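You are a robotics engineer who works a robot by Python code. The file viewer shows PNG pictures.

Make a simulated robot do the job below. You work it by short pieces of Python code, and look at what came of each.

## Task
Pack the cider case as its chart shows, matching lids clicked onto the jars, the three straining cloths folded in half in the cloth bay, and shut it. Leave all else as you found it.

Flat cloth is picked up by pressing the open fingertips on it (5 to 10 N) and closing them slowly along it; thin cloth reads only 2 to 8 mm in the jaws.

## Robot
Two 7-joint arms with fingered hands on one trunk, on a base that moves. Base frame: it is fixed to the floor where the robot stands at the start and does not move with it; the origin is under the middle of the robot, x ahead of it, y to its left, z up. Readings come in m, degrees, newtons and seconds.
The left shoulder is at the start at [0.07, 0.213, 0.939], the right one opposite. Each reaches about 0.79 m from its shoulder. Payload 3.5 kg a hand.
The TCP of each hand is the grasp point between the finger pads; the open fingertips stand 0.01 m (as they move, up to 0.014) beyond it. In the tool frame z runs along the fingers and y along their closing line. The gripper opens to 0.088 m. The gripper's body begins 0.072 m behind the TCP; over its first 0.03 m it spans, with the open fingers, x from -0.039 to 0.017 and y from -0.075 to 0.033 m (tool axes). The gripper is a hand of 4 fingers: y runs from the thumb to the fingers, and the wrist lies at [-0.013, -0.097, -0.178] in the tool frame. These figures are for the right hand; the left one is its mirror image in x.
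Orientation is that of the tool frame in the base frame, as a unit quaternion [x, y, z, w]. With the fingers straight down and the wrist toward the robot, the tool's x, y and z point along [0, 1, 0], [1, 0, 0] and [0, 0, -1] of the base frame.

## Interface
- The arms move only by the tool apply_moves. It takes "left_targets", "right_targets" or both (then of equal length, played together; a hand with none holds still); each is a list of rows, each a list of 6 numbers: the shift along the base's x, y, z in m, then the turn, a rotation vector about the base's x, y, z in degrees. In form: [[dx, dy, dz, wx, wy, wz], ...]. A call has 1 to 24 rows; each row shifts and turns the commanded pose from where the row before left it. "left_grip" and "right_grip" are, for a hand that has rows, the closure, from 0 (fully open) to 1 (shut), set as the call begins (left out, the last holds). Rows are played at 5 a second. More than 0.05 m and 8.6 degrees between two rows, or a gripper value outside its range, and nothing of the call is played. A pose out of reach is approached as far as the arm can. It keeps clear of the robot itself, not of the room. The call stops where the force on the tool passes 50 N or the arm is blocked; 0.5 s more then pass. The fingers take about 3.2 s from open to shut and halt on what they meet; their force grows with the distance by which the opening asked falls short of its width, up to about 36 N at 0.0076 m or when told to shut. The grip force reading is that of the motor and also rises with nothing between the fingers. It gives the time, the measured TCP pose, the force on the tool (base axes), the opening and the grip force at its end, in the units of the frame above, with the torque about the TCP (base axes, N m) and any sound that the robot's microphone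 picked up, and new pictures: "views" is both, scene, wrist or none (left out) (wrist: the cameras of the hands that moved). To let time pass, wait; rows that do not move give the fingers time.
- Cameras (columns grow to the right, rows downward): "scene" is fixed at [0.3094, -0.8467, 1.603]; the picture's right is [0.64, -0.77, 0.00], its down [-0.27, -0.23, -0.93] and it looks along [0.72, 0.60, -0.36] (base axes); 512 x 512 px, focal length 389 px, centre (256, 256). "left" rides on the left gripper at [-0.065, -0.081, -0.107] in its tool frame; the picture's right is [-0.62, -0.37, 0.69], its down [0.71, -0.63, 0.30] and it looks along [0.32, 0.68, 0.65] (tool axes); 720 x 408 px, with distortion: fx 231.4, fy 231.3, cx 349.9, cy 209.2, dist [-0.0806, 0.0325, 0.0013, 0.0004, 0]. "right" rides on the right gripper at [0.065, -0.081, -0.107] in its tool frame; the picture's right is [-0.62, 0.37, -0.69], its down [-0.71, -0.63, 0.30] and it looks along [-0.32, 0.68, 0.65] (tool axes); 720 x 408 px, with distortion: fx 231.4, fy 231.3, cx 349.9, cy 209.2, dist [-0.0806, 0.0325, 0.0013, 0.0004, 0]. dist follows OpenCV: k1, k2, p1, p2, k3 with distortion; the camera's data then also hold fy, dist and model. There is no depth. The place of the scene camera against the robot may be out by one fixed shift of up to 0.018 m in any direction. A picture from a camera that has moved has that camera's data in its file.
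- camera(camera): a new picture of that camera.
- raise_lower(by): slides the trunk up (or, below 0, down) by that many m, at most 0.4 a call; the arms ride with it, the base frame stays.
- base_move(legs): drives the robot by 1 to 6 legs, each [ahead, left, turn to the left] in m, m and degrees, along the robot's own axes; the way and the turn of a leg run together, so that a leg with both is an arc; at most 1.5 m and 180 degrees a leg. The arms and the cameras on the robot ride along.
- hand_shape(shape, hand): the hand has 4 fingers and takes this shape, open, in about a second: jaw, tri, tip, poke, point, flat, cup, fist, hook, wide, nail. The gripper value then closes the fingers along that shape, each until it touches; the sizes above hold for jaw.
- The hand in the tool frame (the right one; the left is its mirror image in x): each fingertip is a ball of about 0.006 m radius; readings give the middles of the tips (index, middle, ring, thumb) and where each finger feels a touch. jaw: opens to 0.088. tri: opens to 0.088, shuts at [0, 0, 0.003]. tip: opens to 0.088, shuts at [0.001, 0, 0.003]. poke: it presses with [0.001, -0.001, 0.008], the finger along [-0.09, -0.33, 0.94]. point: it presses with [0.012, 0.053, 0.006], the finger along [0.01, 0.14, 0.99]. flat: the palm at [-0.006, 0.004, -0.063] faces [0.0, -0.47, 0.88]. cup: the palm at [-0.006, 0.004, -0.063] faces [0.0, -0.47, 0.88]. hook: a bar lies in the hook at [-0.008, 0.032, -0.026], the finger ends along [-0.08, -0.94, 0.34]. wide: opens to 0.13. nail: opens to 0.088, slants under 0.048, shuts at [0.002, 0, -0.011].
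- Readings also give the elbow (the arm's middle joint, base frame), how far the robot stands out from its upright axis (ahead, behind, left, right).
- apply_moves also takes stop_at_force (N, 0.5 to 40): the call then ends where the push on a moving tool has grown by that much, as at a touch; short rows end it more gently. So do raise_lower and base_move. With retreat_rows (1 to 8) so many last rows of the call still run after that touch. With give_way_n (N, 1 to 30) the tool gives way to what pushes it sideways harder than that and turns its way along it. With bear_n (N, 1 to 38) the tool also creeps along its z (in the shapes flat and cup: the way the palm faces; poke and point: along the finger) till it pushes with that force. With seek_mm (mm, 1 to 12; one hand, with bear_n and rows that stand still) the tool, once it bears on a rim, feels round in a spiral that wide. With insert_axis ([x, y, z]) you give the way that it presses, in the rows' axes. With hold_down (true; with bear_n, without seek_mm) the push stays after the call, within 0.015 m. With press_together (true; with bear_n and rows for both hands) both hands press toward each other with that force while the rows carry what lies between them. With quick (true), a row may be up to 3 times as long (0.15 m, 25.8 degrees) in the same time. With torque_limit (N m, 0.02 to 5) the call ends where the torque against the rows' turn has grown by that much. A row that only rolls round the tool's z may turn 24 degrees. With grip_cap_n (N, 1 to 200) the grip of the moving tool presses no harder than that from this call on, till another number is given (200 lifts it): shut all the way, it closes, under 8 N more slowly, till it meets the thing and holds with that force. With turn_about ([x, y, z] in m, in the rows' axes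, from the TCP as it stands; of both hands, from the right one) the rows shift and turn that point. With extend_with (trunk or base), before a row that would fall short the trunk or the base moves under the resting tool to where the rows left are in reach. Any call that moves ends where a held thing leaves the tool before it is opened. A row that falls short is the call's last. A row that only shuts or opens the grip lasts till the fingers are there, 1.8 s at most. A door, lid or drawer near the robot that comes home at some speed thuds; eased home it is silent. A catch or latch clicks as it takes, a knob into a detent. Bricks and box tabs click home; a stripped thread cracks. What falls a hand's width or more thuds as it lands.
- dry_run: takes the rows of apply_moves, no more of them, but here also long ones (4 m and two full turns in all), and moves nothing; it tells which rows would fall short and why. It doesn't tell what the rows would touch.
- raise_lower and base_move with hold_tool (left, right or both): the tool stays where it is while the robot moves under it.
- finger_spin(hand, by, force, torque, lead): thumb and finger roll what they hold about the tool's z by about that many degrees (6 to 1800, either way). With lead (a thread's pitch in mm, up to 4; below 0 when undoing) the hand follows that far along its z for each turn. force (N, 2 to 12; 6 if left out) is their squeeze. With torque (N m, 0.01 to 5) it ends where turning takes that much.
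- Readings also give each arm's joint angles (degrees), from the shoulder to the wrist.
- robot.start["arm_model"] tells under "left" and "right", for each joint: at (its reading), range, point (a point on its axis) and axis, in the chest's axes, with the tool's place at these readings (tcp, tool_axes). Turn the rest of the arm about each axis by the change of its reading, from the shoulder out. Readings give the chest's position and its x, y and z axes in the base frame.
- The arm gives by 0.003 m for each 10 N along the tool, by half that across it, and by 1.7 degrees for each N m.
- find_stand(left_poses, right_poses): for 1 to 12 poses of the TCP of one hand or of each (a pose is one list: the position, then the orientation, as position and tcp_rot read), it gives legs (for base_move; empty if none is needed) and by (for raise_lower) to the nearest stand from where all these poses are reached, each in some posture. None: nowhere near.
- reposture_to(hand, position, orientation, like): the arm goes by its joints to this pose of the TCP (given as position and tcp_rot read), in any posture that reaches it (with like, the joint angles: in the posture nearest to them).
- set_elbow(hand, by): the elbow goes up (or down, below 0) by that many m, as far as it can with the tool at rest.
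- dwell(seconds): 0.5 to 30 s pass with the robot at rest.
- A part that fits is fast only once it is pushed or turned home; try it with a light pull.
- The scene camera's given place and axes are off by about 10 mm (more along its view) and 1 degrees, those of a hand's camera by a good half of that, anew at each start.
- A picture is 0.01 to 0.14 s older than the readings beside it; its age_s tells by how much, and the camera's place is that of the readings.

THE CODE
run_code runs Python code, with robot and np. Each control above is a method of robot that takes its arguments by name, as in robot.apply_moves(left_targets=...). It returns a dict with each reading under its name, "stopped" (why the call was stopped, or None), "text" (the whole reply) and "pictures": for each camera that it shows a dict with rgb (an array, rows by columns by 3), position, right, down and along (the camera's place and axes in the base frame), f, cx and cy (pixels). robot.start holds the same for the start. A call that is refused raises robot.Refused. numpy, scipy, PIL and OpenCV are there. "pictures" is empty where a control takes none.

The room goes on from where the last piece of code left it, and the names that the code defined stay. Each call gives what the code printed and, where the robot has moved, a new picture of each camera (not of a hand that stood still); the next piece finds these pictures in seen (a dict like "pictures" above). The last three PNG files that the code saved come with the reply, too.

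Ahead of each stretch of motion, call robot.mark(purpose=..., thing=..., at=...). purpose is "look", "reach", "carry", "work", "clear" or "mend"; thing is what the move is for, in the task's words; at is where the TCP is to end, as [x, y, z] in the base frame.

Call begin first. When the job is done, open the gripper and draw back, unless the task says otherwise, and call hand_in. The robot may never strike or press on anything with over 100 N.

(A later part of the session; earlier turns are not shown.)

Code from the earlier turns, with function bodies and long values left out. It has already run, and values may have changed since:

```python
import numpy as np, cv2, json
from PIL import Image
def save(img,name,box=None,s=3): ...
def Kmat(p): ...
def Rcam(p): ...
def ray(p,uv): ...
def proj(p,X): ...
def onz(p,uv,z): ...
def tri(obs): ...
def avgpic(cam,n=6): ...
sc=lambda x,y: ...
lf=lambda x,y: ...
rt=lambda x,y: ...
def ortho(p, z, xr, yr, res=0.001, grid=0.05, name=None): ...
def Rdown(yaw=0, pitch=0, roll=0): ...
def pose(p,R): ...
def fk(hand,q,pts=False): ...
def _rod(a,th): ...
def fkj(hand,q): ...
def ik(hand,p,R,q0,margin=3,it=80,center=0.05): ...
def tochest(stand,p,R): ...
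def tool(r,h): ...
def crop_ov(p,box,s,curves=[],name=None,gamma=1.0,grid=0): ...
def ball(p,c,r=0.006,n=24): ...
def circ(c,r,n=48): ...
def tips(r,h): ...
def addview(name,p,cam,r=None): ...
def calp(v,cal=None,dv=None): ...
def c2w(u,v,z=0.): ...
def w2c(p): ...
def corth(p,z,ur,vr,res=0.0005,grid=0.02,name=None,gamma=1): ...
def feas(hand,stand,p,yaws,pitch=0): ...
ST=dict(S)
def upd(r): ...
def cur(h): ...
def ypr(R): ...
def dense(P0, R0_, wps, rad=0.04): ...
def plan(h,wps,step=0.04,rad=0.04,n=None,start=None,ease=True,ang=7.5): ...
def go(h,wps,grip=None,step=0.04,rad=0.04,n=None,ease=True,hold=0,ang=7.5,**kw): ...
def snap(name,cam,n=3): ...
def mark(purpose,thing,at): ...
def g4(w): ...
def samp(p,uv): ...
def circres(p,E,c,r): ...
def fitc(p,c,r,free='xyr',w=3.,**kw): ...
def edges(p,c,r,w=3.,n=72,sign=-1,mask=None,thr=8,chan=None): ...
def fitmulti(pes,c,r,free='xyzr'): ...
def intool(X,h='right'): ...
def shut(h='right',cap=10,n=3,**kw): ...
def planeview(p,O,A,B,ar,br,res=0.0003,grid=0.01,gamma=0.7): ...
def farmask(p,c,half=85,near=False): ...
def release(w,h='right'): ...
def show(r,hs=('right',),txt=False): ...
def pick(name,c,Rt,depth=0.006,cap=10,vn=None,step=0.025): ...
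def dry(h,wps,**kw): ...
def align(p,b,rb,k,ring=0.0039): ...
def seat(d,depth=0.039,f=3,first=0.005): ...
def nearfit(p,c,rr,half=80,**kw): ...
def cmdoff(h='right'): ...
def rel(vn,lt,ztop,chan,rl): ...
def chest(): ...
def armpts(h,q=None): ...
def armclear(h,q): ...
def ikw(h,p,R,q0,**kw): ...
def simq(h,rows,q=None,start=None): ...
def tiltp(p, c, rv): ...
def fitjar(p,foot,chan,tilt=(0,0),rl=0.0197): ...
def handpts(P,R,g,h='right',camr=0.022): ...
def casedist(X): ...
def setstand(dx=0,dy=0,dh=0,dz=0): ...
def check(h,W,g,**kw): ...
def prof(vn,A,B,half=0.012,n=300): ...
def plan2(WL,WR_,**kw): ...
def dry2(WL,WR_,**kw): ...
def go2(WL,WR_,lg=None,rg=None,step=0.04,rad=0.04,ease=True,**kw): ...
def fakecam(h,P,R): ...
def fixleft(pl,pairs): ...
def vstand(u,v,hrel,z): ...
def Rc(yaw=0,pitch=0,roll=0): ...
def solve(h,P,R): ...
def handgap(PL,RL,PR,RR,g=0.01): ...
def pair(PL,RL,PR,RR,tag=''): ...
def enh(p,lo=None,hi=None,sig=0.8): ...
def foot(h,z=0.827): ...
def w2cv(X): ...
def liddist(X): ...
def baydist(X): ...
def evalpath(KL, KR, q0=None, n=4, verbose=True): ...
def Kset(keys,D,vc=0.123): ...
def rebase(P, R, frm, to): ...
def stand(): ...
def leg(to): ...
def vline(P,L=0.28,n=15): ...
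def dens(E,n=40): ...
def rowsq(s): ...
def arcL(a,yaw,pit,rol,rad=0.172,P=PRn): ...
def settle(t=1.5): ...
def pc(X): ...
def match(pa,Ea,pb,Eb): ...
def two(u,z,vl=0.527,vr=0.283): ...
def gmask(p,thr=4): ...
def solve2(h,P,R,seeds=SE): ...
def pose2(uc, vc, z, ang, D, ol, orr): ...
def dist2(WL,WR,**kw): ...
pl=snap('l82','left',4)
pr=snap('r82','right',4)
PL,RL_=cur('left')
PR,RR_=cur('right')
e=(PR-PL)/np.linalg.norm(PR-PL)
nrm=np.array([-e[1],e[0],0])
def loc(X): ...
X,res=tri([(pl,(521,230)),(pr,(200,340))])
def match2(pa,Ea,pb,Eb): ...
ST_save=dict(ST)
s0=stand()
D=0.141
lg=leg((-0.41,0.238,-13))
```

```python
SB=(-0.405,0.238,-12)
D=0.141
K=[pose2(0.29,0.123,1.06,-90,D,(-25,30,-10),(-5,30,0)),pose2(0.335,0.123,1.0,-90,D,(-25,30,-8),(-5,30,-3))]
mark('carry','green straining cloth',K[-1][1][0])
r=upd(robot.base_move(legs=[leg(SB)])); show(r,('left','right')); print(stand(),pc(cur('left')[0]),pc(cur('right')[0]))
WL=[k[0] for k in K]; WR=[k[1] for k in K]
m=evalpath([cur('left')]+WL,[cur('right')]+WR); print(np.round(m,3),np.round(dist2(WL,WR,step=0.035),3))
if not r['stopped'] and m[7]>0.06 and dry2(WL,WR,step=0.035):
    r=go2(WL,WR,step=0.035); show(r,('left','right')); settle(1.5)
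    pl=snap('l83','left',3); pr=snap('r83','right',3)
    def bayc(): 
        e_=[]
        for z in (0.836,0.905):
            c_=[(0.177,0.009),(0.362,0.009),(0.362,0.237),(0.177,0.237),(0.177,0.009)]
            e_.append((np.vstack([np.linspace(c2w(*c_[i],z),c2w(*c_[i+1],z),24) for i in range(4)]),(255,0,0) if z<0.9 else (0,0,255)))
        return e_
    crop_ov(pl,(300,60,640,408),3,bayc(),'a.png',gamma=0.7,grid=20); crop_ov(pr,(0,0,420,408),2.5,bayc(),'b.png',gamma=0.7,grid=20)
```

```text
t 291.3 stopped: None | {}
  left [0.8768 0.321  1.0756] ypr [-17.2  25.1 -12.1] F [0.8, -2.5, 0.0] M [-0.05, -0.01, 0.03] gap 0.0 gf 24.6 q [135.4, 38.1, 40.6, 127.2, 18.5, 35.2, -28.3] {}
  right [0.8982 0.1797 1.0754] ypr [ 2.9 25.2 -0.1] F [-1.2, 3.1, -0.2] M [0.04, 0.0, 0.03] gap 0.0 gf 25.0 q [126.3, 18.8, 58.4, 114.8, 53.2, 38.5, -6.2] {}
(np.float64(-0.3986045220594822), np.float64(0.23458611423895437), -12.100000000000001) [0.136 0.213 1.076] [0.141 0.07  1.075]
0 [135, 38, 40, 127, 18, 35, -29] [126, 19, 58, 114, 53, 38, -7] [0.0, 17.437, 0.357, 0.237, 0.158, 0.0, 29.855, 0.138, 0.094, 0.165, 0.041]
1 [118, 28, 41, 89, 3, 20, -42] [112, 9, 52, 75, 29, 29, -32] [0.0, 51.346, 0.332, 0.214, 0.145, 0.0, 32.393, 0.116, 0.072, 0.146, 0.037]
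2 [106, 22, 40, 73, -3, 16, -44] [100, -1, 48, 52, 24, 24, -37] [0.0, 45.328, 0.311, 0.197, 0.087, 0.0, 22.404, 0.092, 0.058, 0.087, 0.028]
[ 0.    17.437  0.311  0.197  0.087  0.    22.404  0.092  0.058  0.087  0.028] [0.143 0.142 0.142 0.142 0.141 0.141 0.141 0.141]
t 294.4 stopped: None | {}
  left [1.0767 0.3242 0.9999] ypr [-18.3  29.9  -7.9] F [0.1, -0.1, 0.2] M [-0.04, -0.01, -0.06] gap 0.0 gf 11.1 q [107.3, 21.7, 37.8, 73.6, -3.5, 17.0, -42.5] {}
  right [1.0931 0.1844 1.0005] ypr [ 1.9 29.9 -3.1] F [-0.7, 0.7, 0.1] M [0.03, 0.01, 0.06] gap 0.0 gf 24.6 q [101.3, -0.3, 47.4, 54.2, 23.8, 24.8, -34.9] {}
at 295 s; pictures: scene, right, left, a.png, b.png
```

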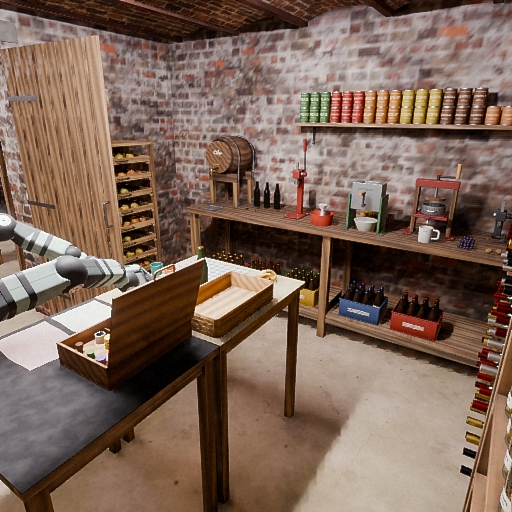

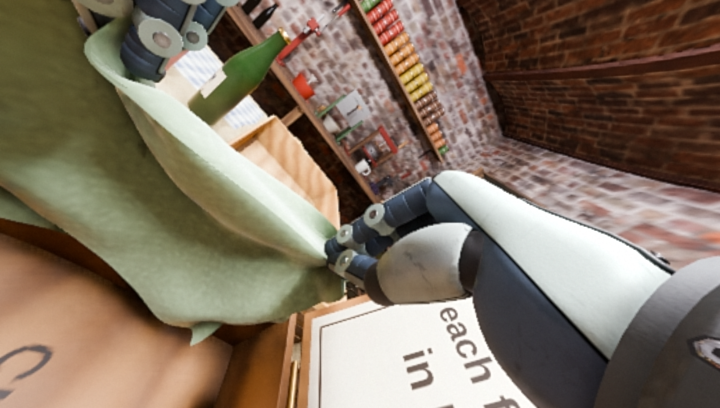

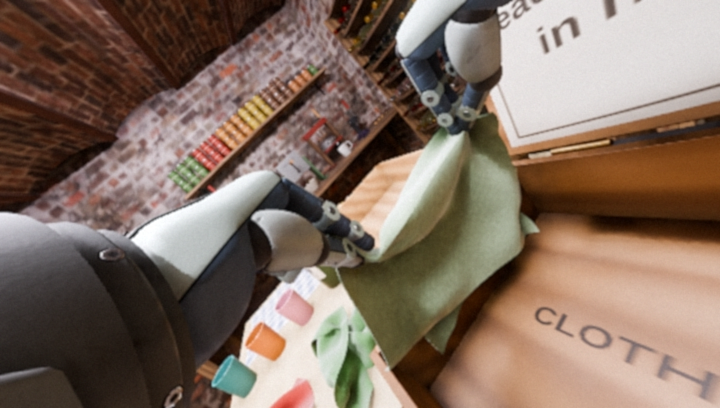

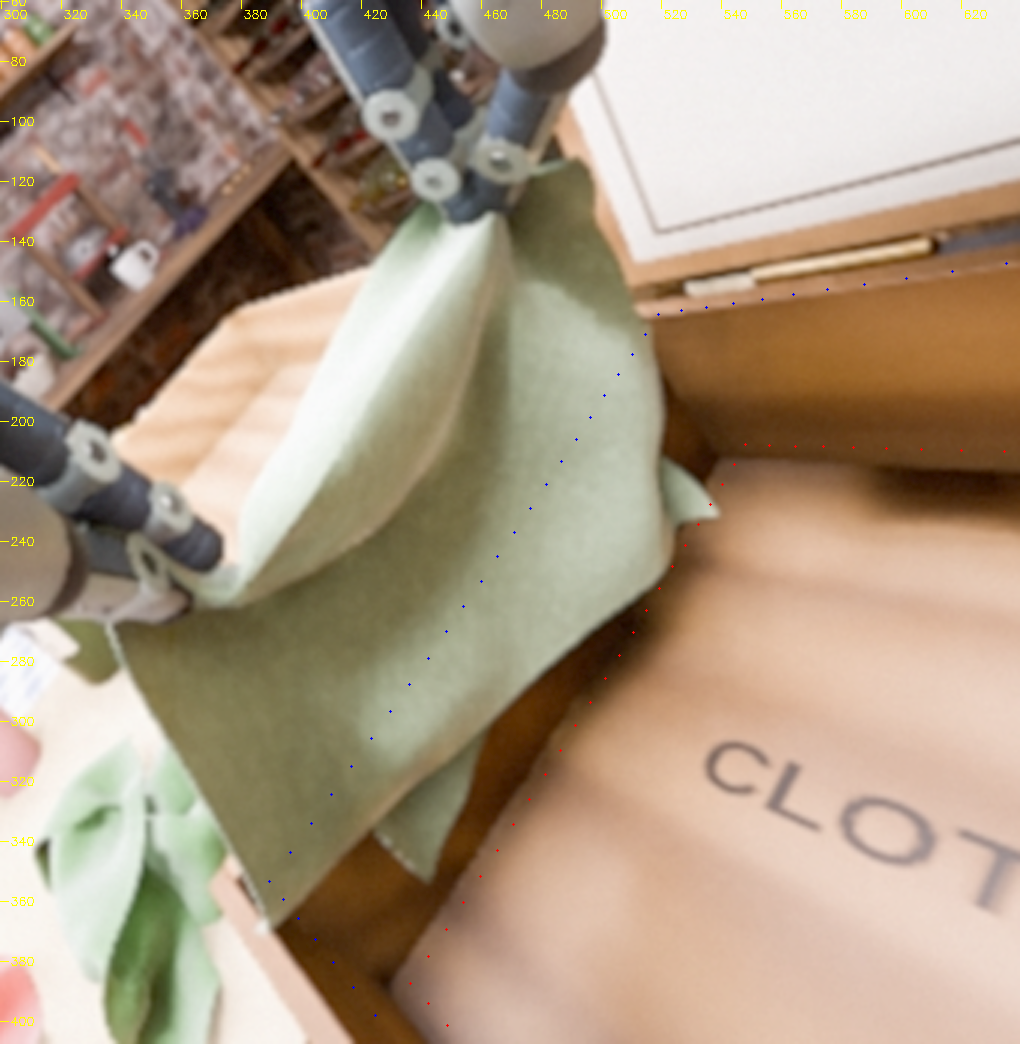

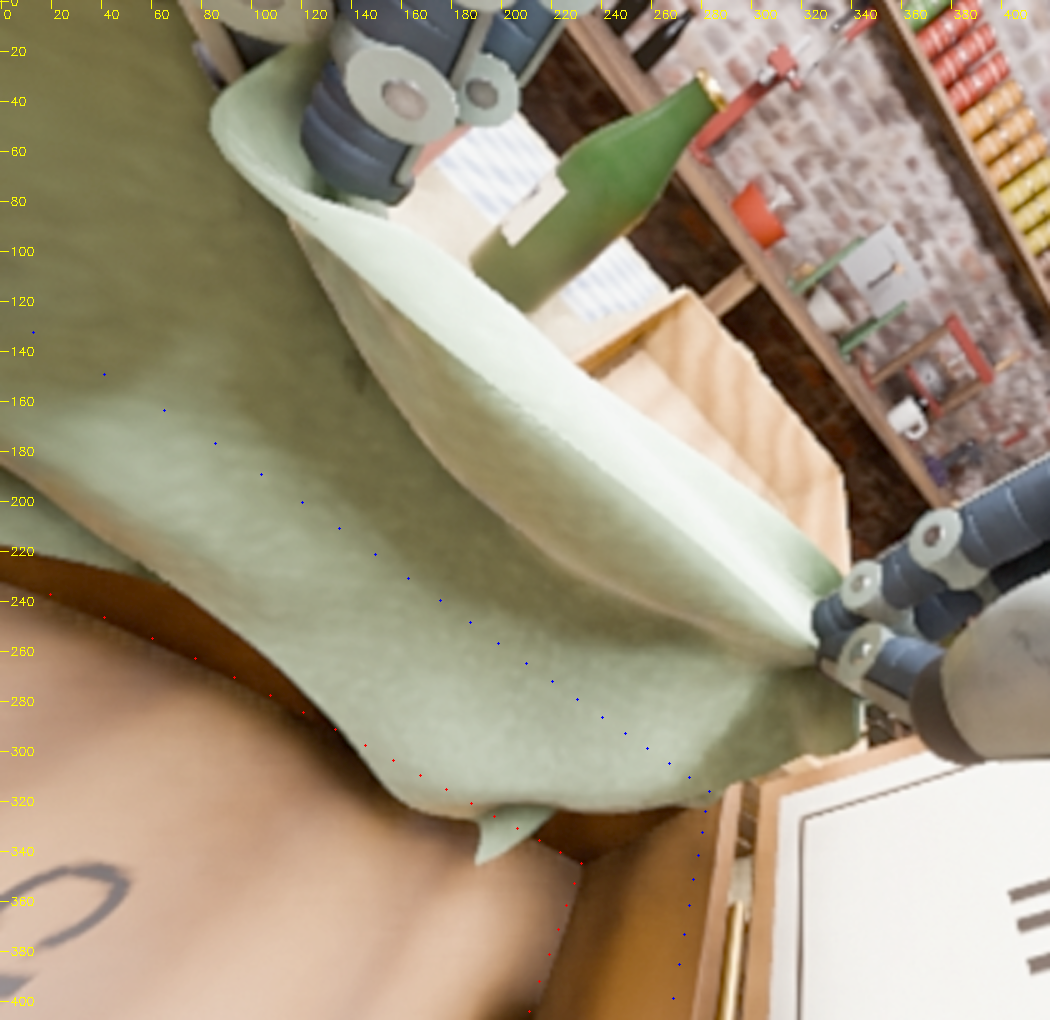

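```python
D=0.140
K=[pose2(0.338,0.111,0.968,-90,D,(-25,30,-7),(-5,30,-4)),pose2(0.295,0.113,0.912,-90,D,(-28,27,-5),(-7,27,-5))]
WL=[k[0] for k in K]; WR=[k[1] for k in K]
m=evalpath([cur('left')]+WL,[cur('right')]+WR); print(np.round(m,3))
if m[7]>0.06 and m[8]>0.012 and dry2(WL,WR,step=0.02,rad=0.02):
    r=go2(WL,WR,step=0.02,rad=0.02); show(r,('left','right')); settle(0.5)
    pl=snap('l84','left',3); pr=snap('r84','right',3)
    crop_ov(pl,(300,60,640,408),3,bayc(),'a.png',gamma=0.7,grid=20); crop_ov(pr,(0,0,420,408),2.5,bayc(),'b.png',gamma=0.7,grid=20)
```

```text
0 [107, 21, 38, 73, -4, 16, -42] [101, -1, 47, 53, 24, 24, -35] [0.0, 44.393, 0.31, 0.196, 0.086, 0.0, 22.304, 0.094, 0.058, 0.087, 0.028]
1 [102, 18, 38, 68, -5, 18, -43] [96, -2, 45, 48, 20, 24, -36] [0.0, 41.196, 0.289, 0.176, 0.056, 0.0, 21.355, 0.082, 0.039, 0.057, 0.024]
2 [99, 19, 35, 75, -8, 24, -46] [94, 1, 45, 59, 24, 34, -32] [0.0, 41.839, 0.276, 0.163, 0.032, 0.0, 23.551, 0.074, 0.025, 0.021, 0.022]
[ 0.    41.196  0.276  0.163  0.032  0.    21.355  0.074  0.025  0.021  0.022]
t 297.1 stopped: None | {}
  left [1.0371 0.3094 0.9127] ypr [-21.   27.1  -5.2] F [0.4, -0.2, -0.1] M [-0.05, 0.0, -0.06] gap 0.0 gf 10.9 q [99.4, 19.6, 35.9, 76.8, -7.3, 24.8, -46.7] {}
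  right [1.0542 0.171  0.9113] ypr [-0.  27.1 -4.7] F [-0.3, 0.8, 0.1] M [0.04, 0.03, 0.07] gap 0.0 gf 25.2 q [95.0, 0.8, 44.2, 60.7, 23.7, 34.2, -31.2] {}
at 297 s; pictures: scene, right, left, a.png, b.png
```

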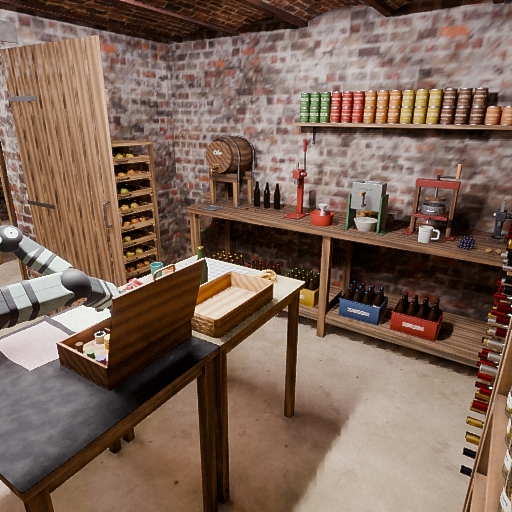

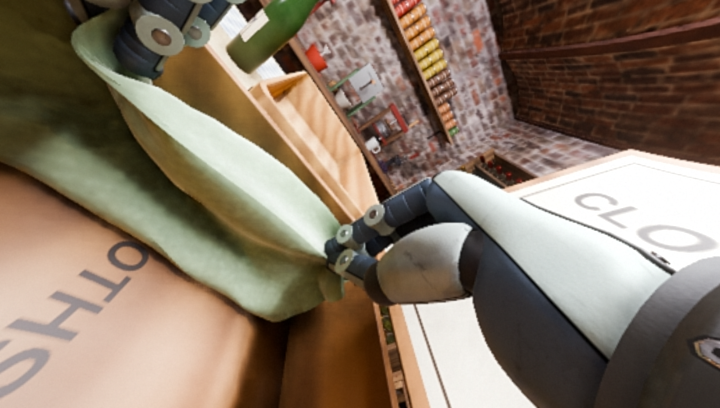

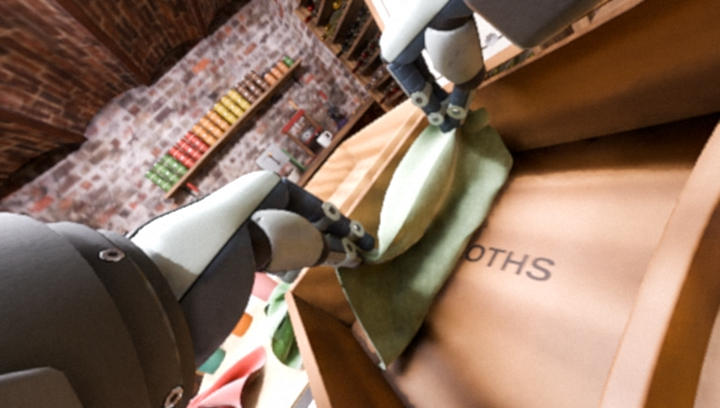

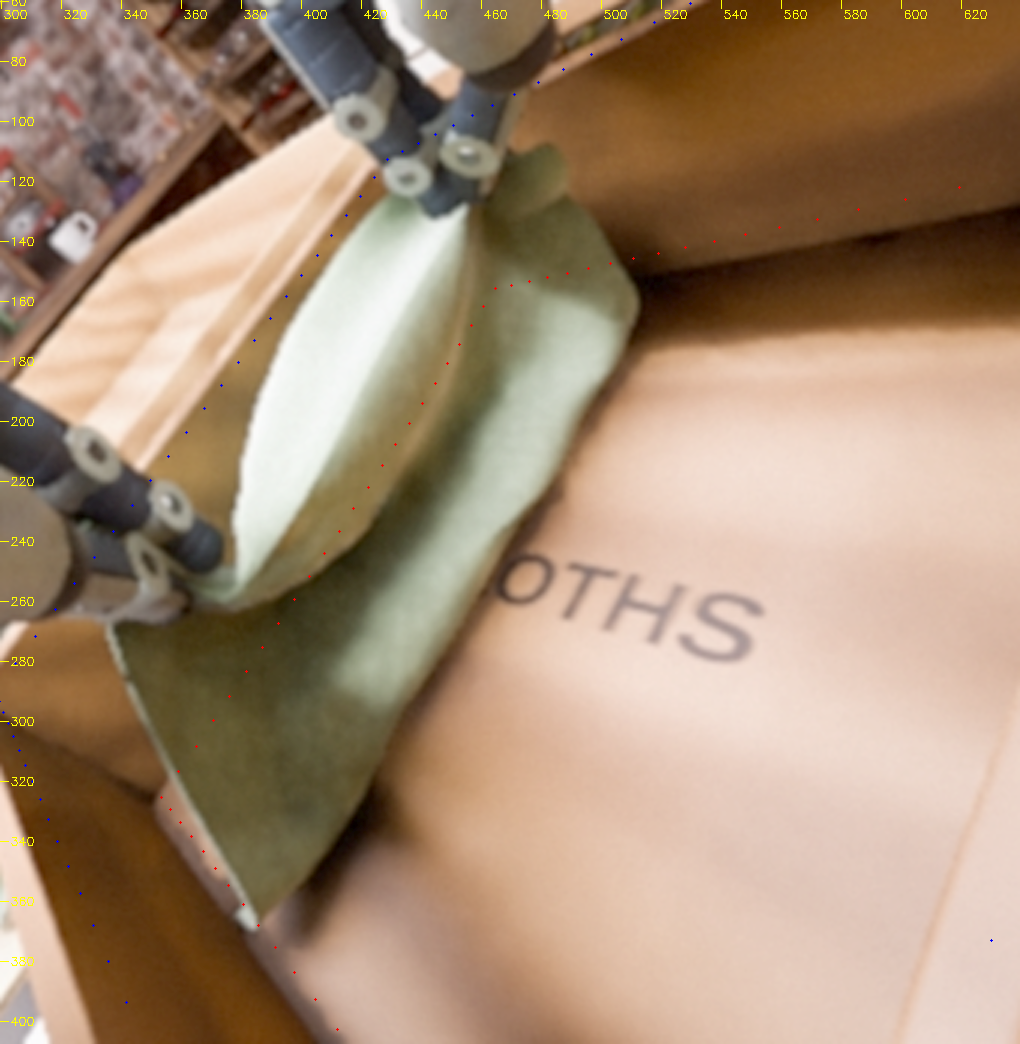

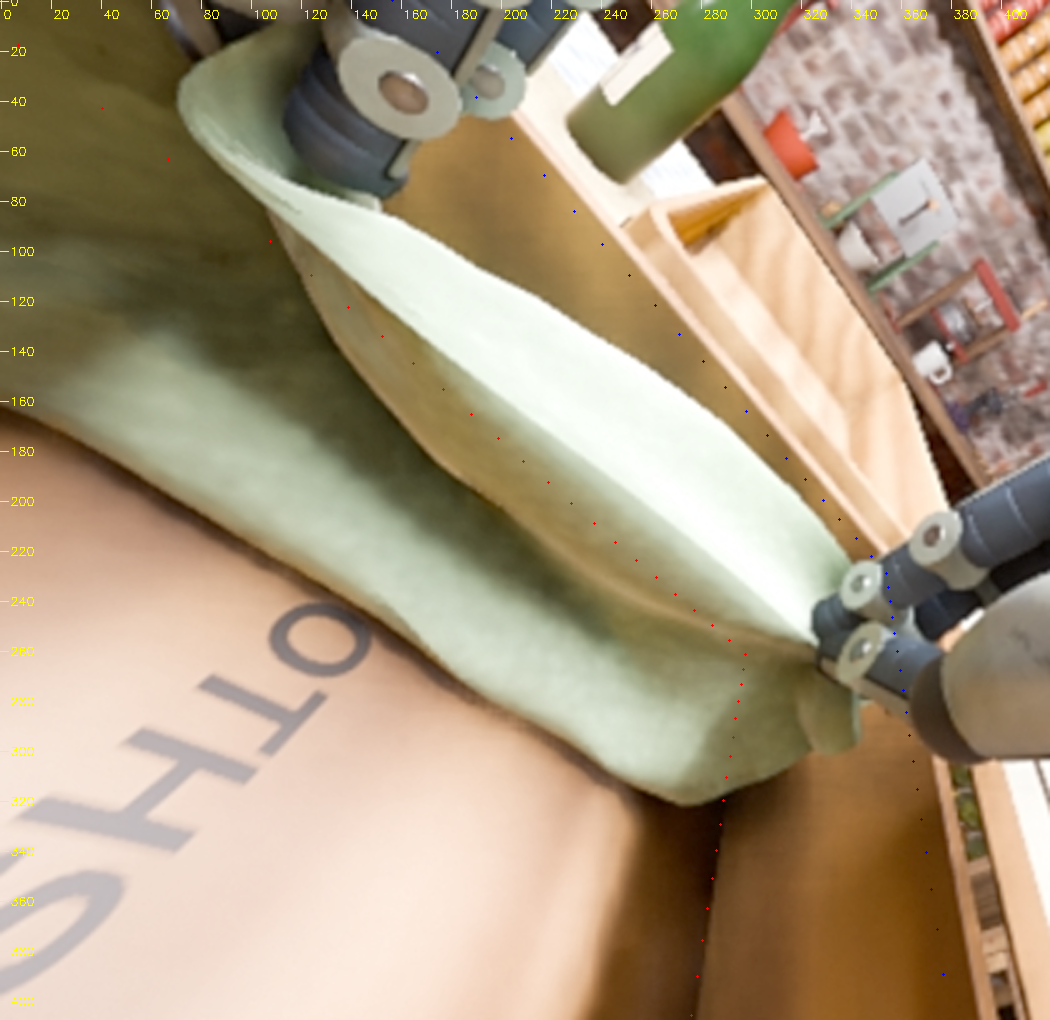

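```python
K=[pose2(0.255,0.118,0.880,-90,D,(-30,22,-3),(-8,22,-5)),pose2(0.226,0.120,0.868,-90,D,(-30,18,-2),(-8,18,-5))]
WL=[k[0] for k in K]; WR=[k[1] for k in K]
m=evalpath([cur('left')]+WL,[cur('right')]+WR); print(np.round(m,3))
if m[7]>0.06 and m[8]>0.012 and dry2(WL,WR,step=0.02,rad=0.02):
    mark('carry','green straining cloth',WR[-1][0])
    r=go2(WL,WR,step=0.018,rad=0.02); show(r,('left','right')); settle(0.5)
    pl=snap('l85','left',3); pr=snap('r85','right',3)
    crop_ov(pl,(260,60,600,408),3,bayc(),'a.png',gamma=0.7,grid=20); crop_ov(pr,(0,0,420,408),2.5,bayc(),'b.png',gamma=0.7,grid=20)
```

```text
0 [99, 19, 36, 76, -7, 24, -47] [95, 0, 44, 60, 24, 34, -31] [0.0, 42.409, 0.276, 0.163, 0.033, 0.0, 23.459, 0.074, 0.024, 0.021, 0.023]
1 [99, 20, 35, 83, -5, 27, -47] [94, 2, 46, 67, 29, 37, -28] [0.0, 42.615, 0.27, 0.161, 0.009, 0.0, 25.339, 0.072, 0.019, 0.012, 0.02]
2 [101, 20, 35, 88, 1, 30, -45] [95, 4, 47, 74, 33, 37, -26] [0.0, 42.538, 0.266, 0.161, 0.006, 0.0, 27.456, 0.071, 0.019, 0.009, 0.017]
[ 0.    42.409  0.266  0.161  0.006  0.    23.459  0.071  0.018  0.009  0.017]
t 298.8 stopped: None | {}
  left [0.9691 0.3093 0.8688] ypr [-23.3  18.   -1.7] F [0.5, -1.4, 0.2] M [-0.05, 0.01, -0.01] gap 0.0 gf 11.1 q [101.6, 19.4, 34.4, 89.2, 0.8, 30.4, -44.8] {}
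  right [0.9854 0.1697 0.8682] ypr [-1.2 18.  -4.9] F [-0.7, 1.8, 0.0] M [0.03, -0.02, 0.04] gap 0.0 gf 24.9 q [95.1, 5.3, 48.7, 74.5, 33.8, 38.0, -26.3] {}
at 299 s; pictures: scene, right, left, a.png, b.png
```

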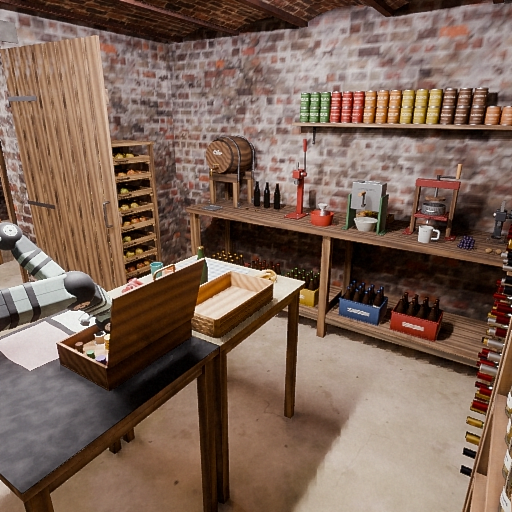

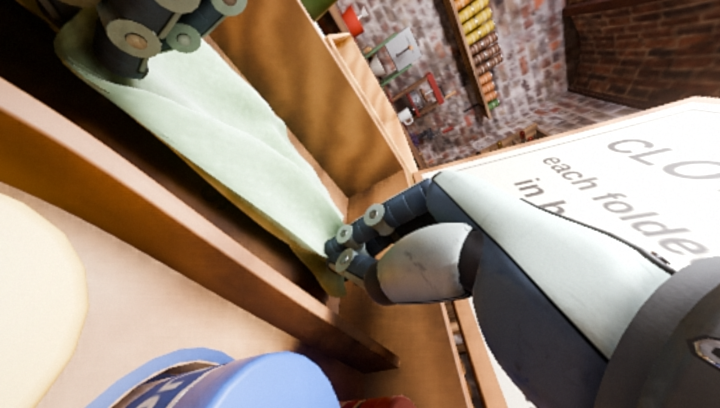

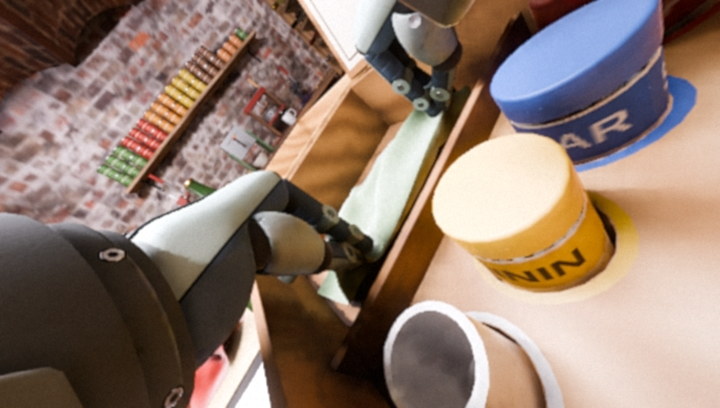

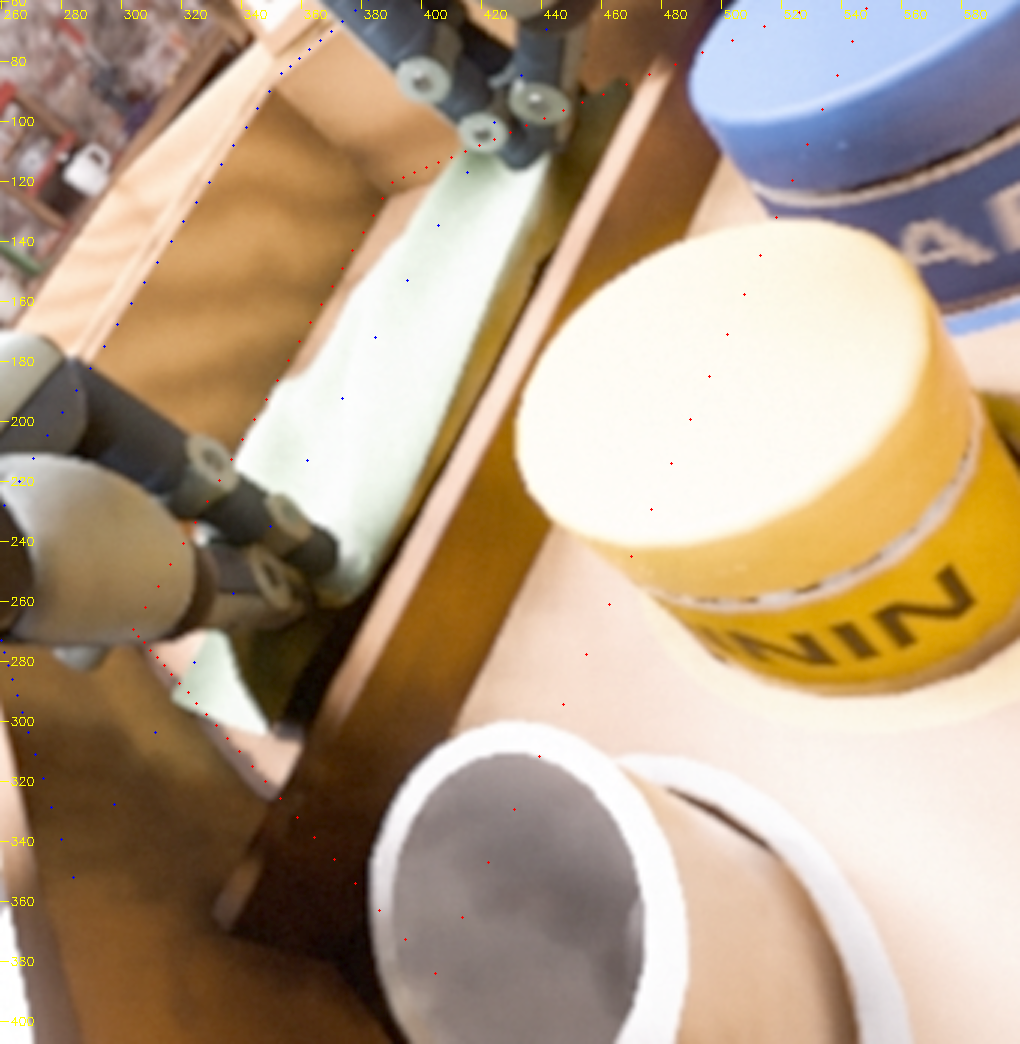

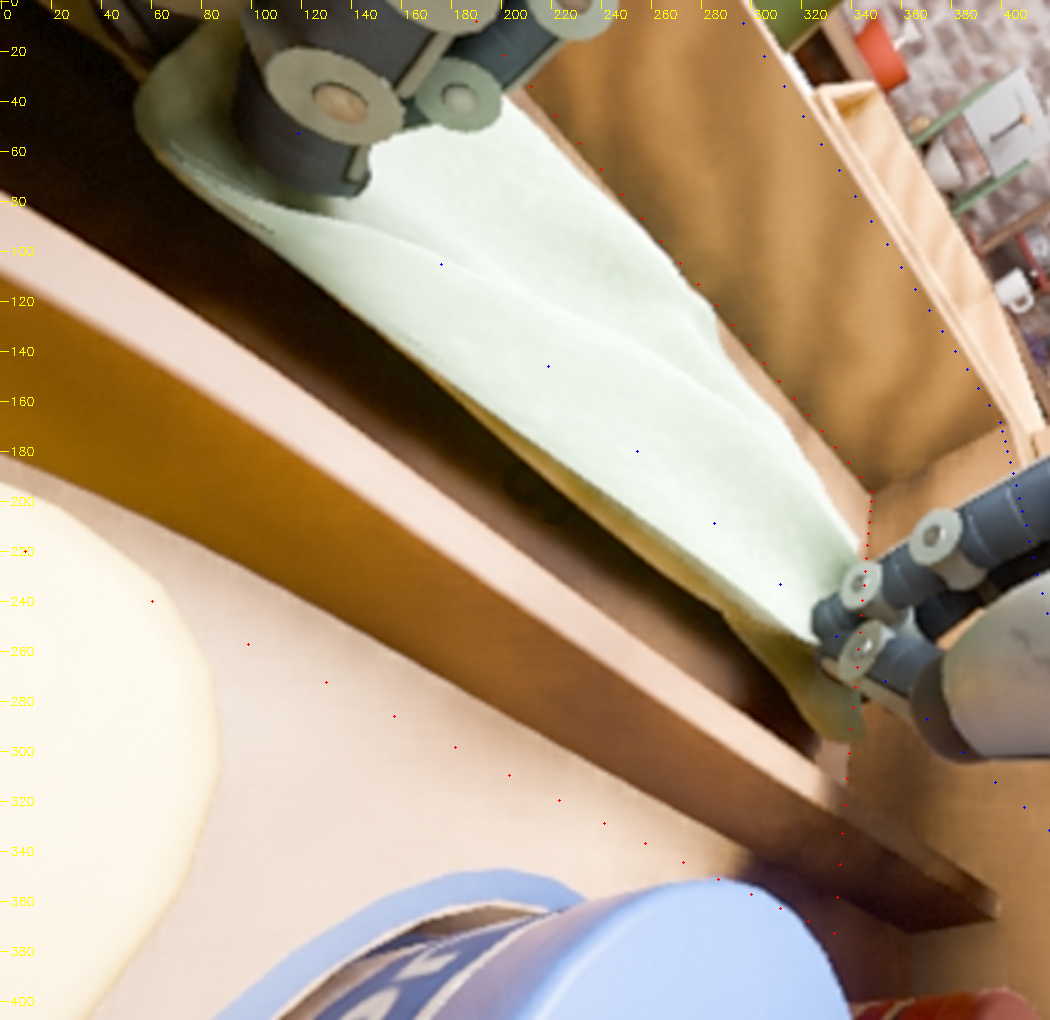

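```python
gg=g4(0.024)
K=[pose2(0.224,0.121,0.90,-90,0.142,(-30,15,-2),(-8,15,-5)),pose2(0.23,0.135,1.0,-90,0.17,(-20,5,-2),(0,5,-3))]
mark('clear','green straining cloth',K[-1][1][0])
r=upd(robot.apply_moves(left_targets=[[0.]*6],right_targets=[[0.]*6],left_grip=gg,right_grip=gg)); show(r,('left','right'))
WL=[k[0] for k in K]; WR=[k[1] for k in K]
m=evalpath([cur('left')]+WL,[cur('right')]+WR); print(np.round(m,3))
if m[7]>0.06 and m[8]>0.012 and dry2(WL,WR,step=0.025,rad=0.02):
    r=go2(WL,WR,step=0.025,rad=0.02); show(r,('left','right')); settle(0.5)
    pl=snap('l86','left',3); pr=snap('r86','right',3)
    a=corth(pl,0.84,(0.15,0.39),(-0.02,0.26),0.0005,0.02,gamma=1.2); b=corth(pr,0.84,(0.15,0.39),(-0.02,0.26),0.0005,0.02,gamma=1.2)
    Image.fromarray(np.hstack([np.array(a),np.array(b)])).save('a.png')
```

```text
t 300.3 stopped: None | {}
  left [0.9688 0.3097 0.8687] ypr [-23.3  18.1  -1.6] F [-0.1, 0.4, 0.0] M [-0.03, -0.02, -0.03] gap 0.0251 gf 0.1 q [101.6, 19.4, 34.4, 89.3, 0.8, 30.4, -44.8] {'left_mean force': [0.03, -0.19, -0.06]}
  right [0.9856 0.1694 0.8684] ypr [-1.3 18.1 -5. ] F [-0.2, 0.1, 0.3] M [0.01, 0.02, -0.01] gap 0.0244 gf 0.0 q [95.1, 5.3, 48.7, 74.5, 33.9, 37.9, -26.3] {'right_mean force': [-0.42, 0.71, 0.17]}
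0 [101, 19, 34, 89, 1, 30, -45] [95, 5, 49, 74, 34, 38, -27] [0.0, 42.236, 0.266, 0.162, 0.005, 0.0, 27.962, 0.069, 0.018, 0.008, 0.018]
1 [107, 20, 36, 91, 8, 25, -41] [99, 6, 52, 76, 39, 33, -26] [0.0, 43.226, 0.275, 0.164, 0.028, 0.0, 29.298, 0.075, 0.025, 0.024, 0.017]
2 [122, 20, 43, 92, 33, 8, -25] [111, 9, 57, 72, 44, 7, -36] [0.0, 43.391, 0.314, 0.218, 0.085, 0.0, 32.416, 0.105, 0.054, 0.093, 0.029]
[ 0.    42.236  0.266  0.162  0.005  0.    27.962  0.069  0.018  0.008  0.017]
t 302.9 stopped: None | {}
  left [0.9689 0.3385 0.9996] ypr [-12.8   4.9  -1.9] F [0.6, -0.2, -0.4] M [0.03, 0.03, -0.01] gap 0.0252 gf 0.1 q [122.0, 20.5, 43.0, 92.2, 33.5, 8.6, -24.9] {}
  right [0.9884 0.1708 1.0004] ypr [ 6.8  5.1 -3. ] F [-0.3, 0.2, 0.0] M [0.0, -0.01, -0.02] gap 0.0244 gf 0.2 q [111.1, 10.0, 57.6, 73.4, 44.9, 8.0, -35.8] {}
at 303 s; pictures: scene, right, left, a.png
```

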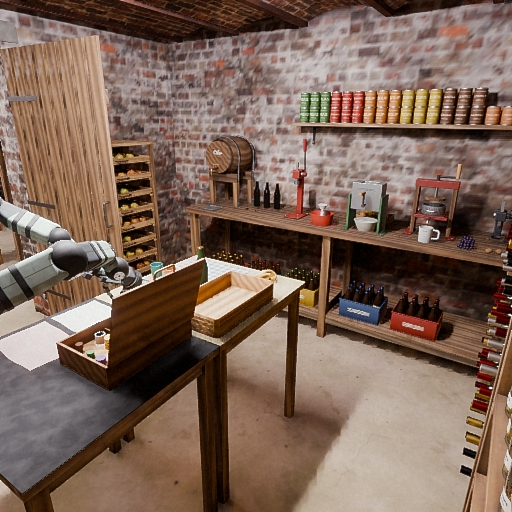

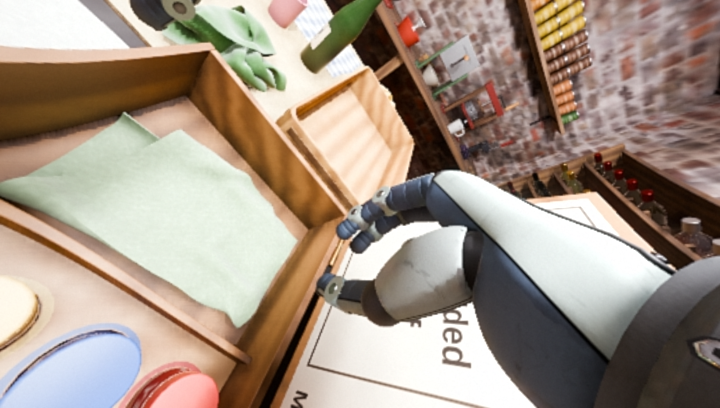

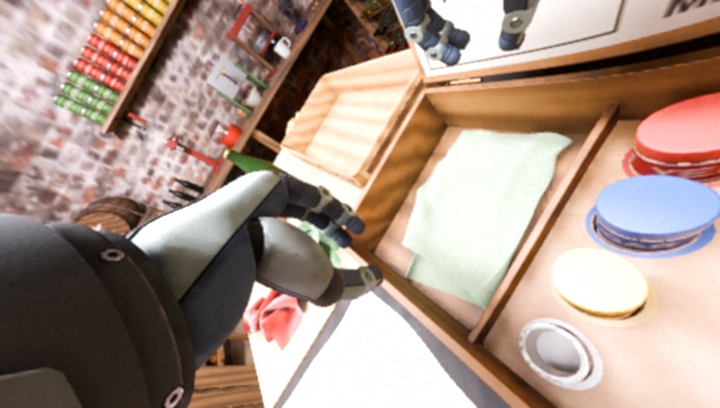

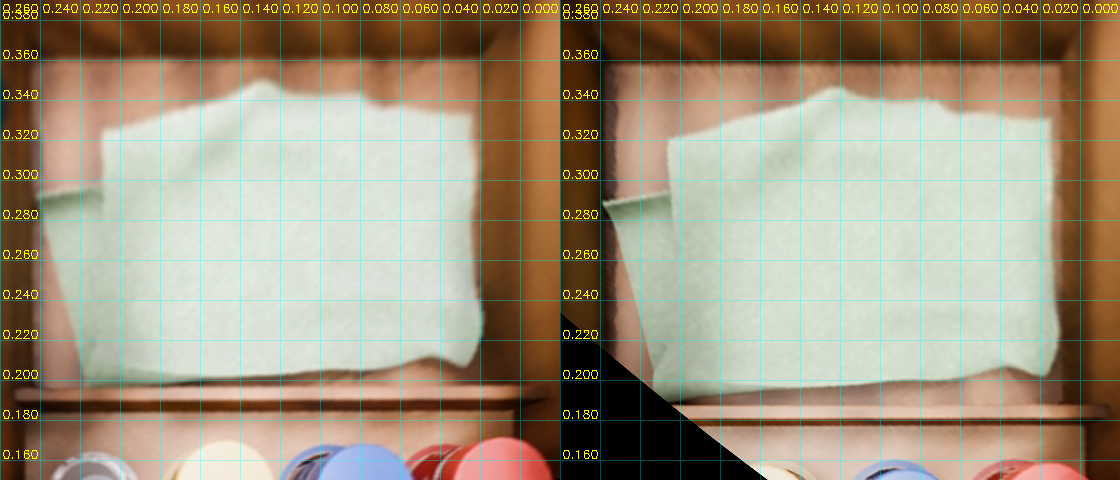

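```python
pl=snap('l86','left',8); pr=snap('r86','right',8)
crop_ov(pl,(385,215,505,320),9,[],'a.png',gamma=2.0,grid=10); crop_ov(pr,(0,90,210,230),5,[],'b.png',gamma=2.0,grid=20)
a=corth(enh(pl),0.84,(0.17,0.37),(0.0,0.25),0.0004,0.05); b=corth(enh(pr),0.84,(0.17,0.37),(0.0,0.25),0.0004,0.05)
Image.fromarray(np.hstack([np.array(a),np.array(b)])).save('c.png')
for nm,a_,b_ in (('low corner',(407,276),(123,113)),('top corner',(403,243),(180,130)),('fold left',(487,306),(0,190))):
    X,res=tri([(pl,a_),(pr,b_)]); print(nm,pc(X),res)
```

```text
low corner [0.291 0.24  0.836] [[1.0, 0.4], [1.0, -1.0]]
top corner [0.324 0.207 0.836] [[1.0, 0.3], [0.8, -1.0]]
fold left [0.196 0.214 0.829] [[3.1, 1.0], [4.9, -3.4]]
at 303 s; pictures: a.png, b.png, c.png
```

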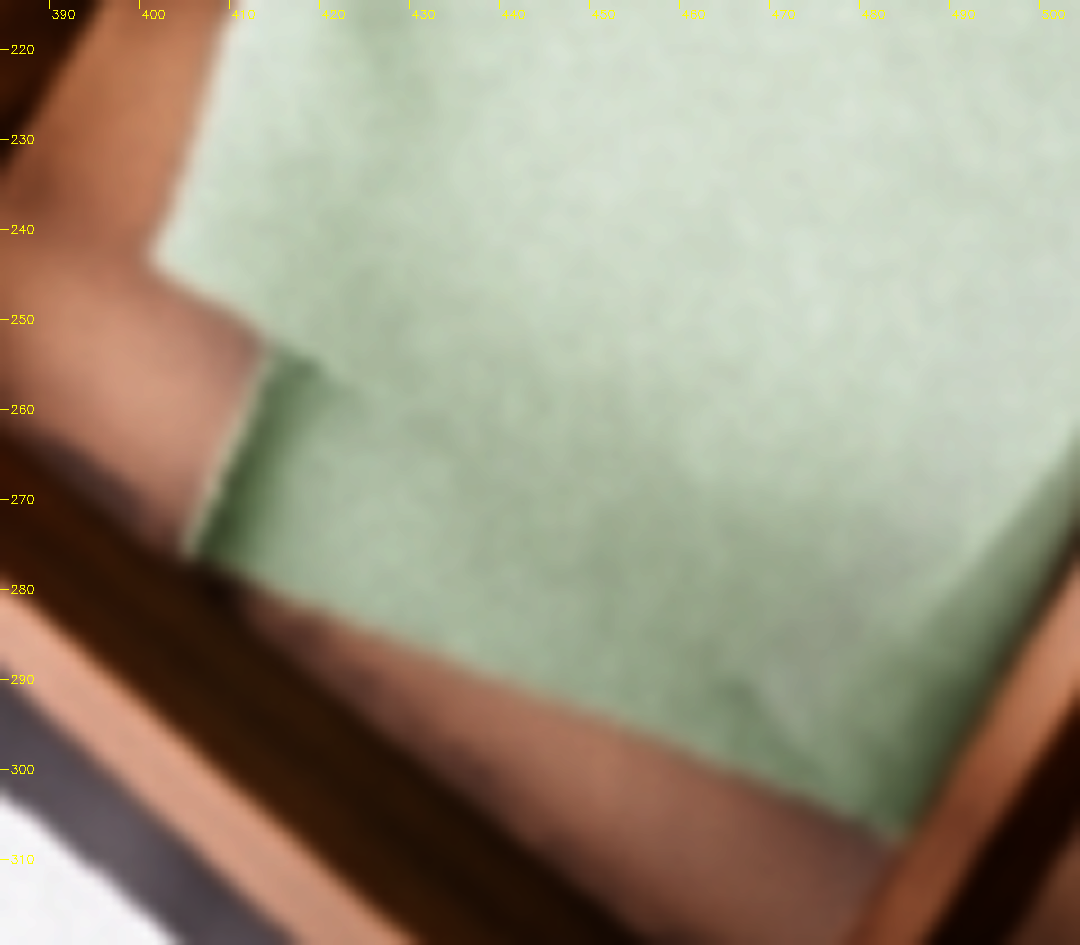

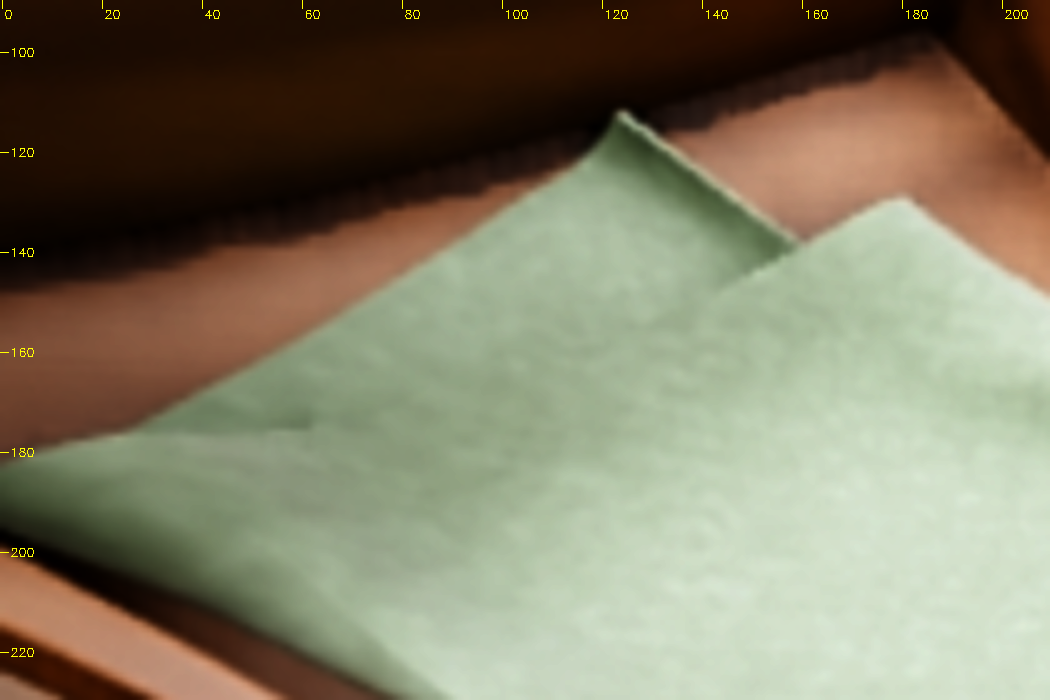

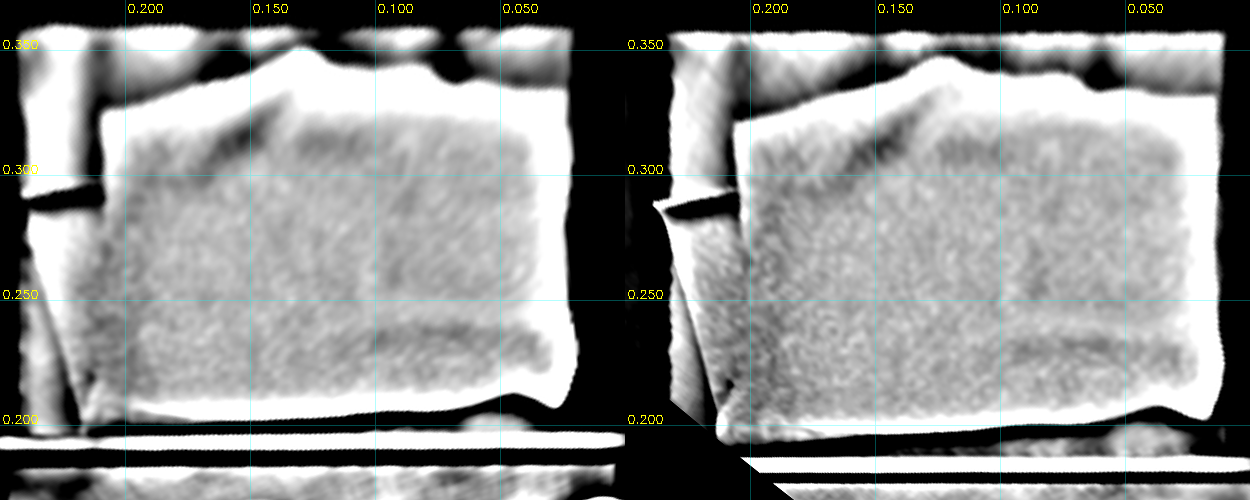

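```python
gg=g4(0.04)
GL=c2w(0.232,0.188,0.851); GR=c2w(0.236,0.057,0.851); RL=Rc(-38,0,0); RR=Rc(-8,0,-4)
WL=[(GL+[0,0,0.06],RL),(GL,RL)]; WR=[(GR+[0,0,0.06],RR),(GR,RR)]
m=evalpath([cur('left')]+WL,[cur('right')]+WR); print(np.round(m,3))
for h,P_,R_ in (('left',GL,RL),('right',GR,RR)):
    X,rr=handpts(P_-[0,0,0.007],R_,0.04,h); print(h,np.round(baydist(X)-rr,3))
print(handgap(GL,RL,GR,RR,0.04),dry2(WL,WR,step=0.03))
```

```text
0 [122, 20, 43, 92, 33, 8, -25] [111, 10, 57, 72, 45, 8, -36] [0.0, 43.269, 0.313, 0.217, 0.085, 0.0, 32.573, 0.106, 0.055, 0.093, 0.026]
1 [108, 14, 39, 77, 20, -1, -44] [99, -1, 54, 55, 47, 6, -33] [0.0, 37.4, 0.267, 0.152, 0.035, 0.0, 22.394, 0.098, 0.031, 0.031, 0.015]
2 [100, 13, 38, 72, 15, 2, -46] [91, -3, 51, 49, 41, 8, -34] [0.0, 35.506, 0.25, 0.149, 0.013, 0.0, 19.948, 0.083, 0.017, 0.008, 0.015]
[ 0.    35.506  0.25   0.149  0.013  0.    19.948  0.083  0.017  0.008  0.015]
left [0.065 0.053 0.026 0.069 0.057 0.074 0.05  0.067 0.037 0.011 0.035 0.019 0.013 0.039 0.07  0.038]
right [0.045 0.031 0.026 0.043 0.028 0.043 0.013 0.045 0.007 0.014 0.039 0.02  0.031 0.05  0.078 0.034]
0.015459318957577323 True
at 303 s; pictures: scene
```

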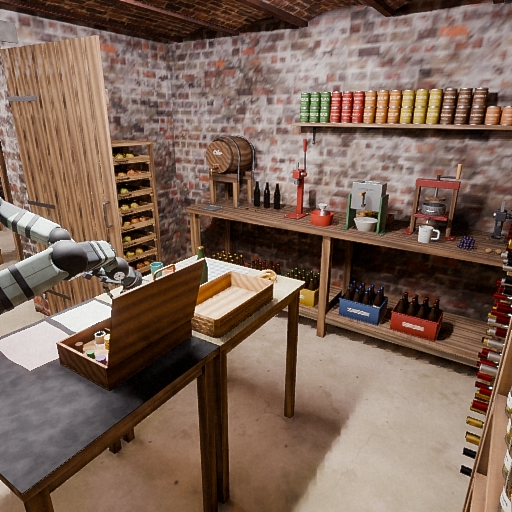

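```python
mark('mend','green straining cloth',GR)
r=go2(WL,WR,lg=gg,rg=gg,step=0.03,rad=0.02); show(r,('left','right'))
if not r['stopped']:
    r=upd(robot.apply_moves(left_targets=[[0.]*6]*4,right_targets=[[0.]*6]*4,left_grip=gg,right_grip=gg,bear_n=6)); show(r,('left','right'))
    pl=snap('l87','left',2); pr=snap('r87','right',2)
```

```text
t 305.3 stopped: None | {}
  left [0.9746 0.3078 0.8504] ypr [-31.2  -0.1  -0.1] F [0.7, -0.6, -0.2] M [0.05, 0.06, -0.01] gap 0.0396 gf 0.1 q [99.8, 13.0, 38.3, 72.3, 15.8, 2.2, -46.3] {}
  right [0.9953 0.1782 0.8516] ypr [-0.9 -0.  -4.3] F [-0.2, 0.1, 0.2] M [0.01, 0.0, 0.01] gap 0.0386 gf 0.0 q [91.5, -3.2, 49.9, 49.7, 40.9, 7.5, -33.0] {}
t 306.6 stopped: None | {}
  left [0.9749 0.3074 0.8432] ypr [-31.2   0.1  -0.1] F [0.1, -0.3, 4.1] M [0.06, 0.09, -0.01] gap 0.0399 gf 0.0 q [98.5, 12.6, 38.0, 70.9, 15.0, 2.2, -46.6] {'left_mean force': [0.64, -0.42, 1.17]}
  right [0.9948 0.1779 0.8424] ypr [-0.9 -0.  -4.3] F [-0.1, 0.3, 2.9] M [0.02, -0.05, 0.01] gap 0.0388 gf 0.1 q [90.0, -3.8, 49.2, 48.1, 39.9, 7.5, -33.3] {'right_mean force': [-0.18, 0.19, 0.66]}
at 307 s; pictures: scene, right, left
```

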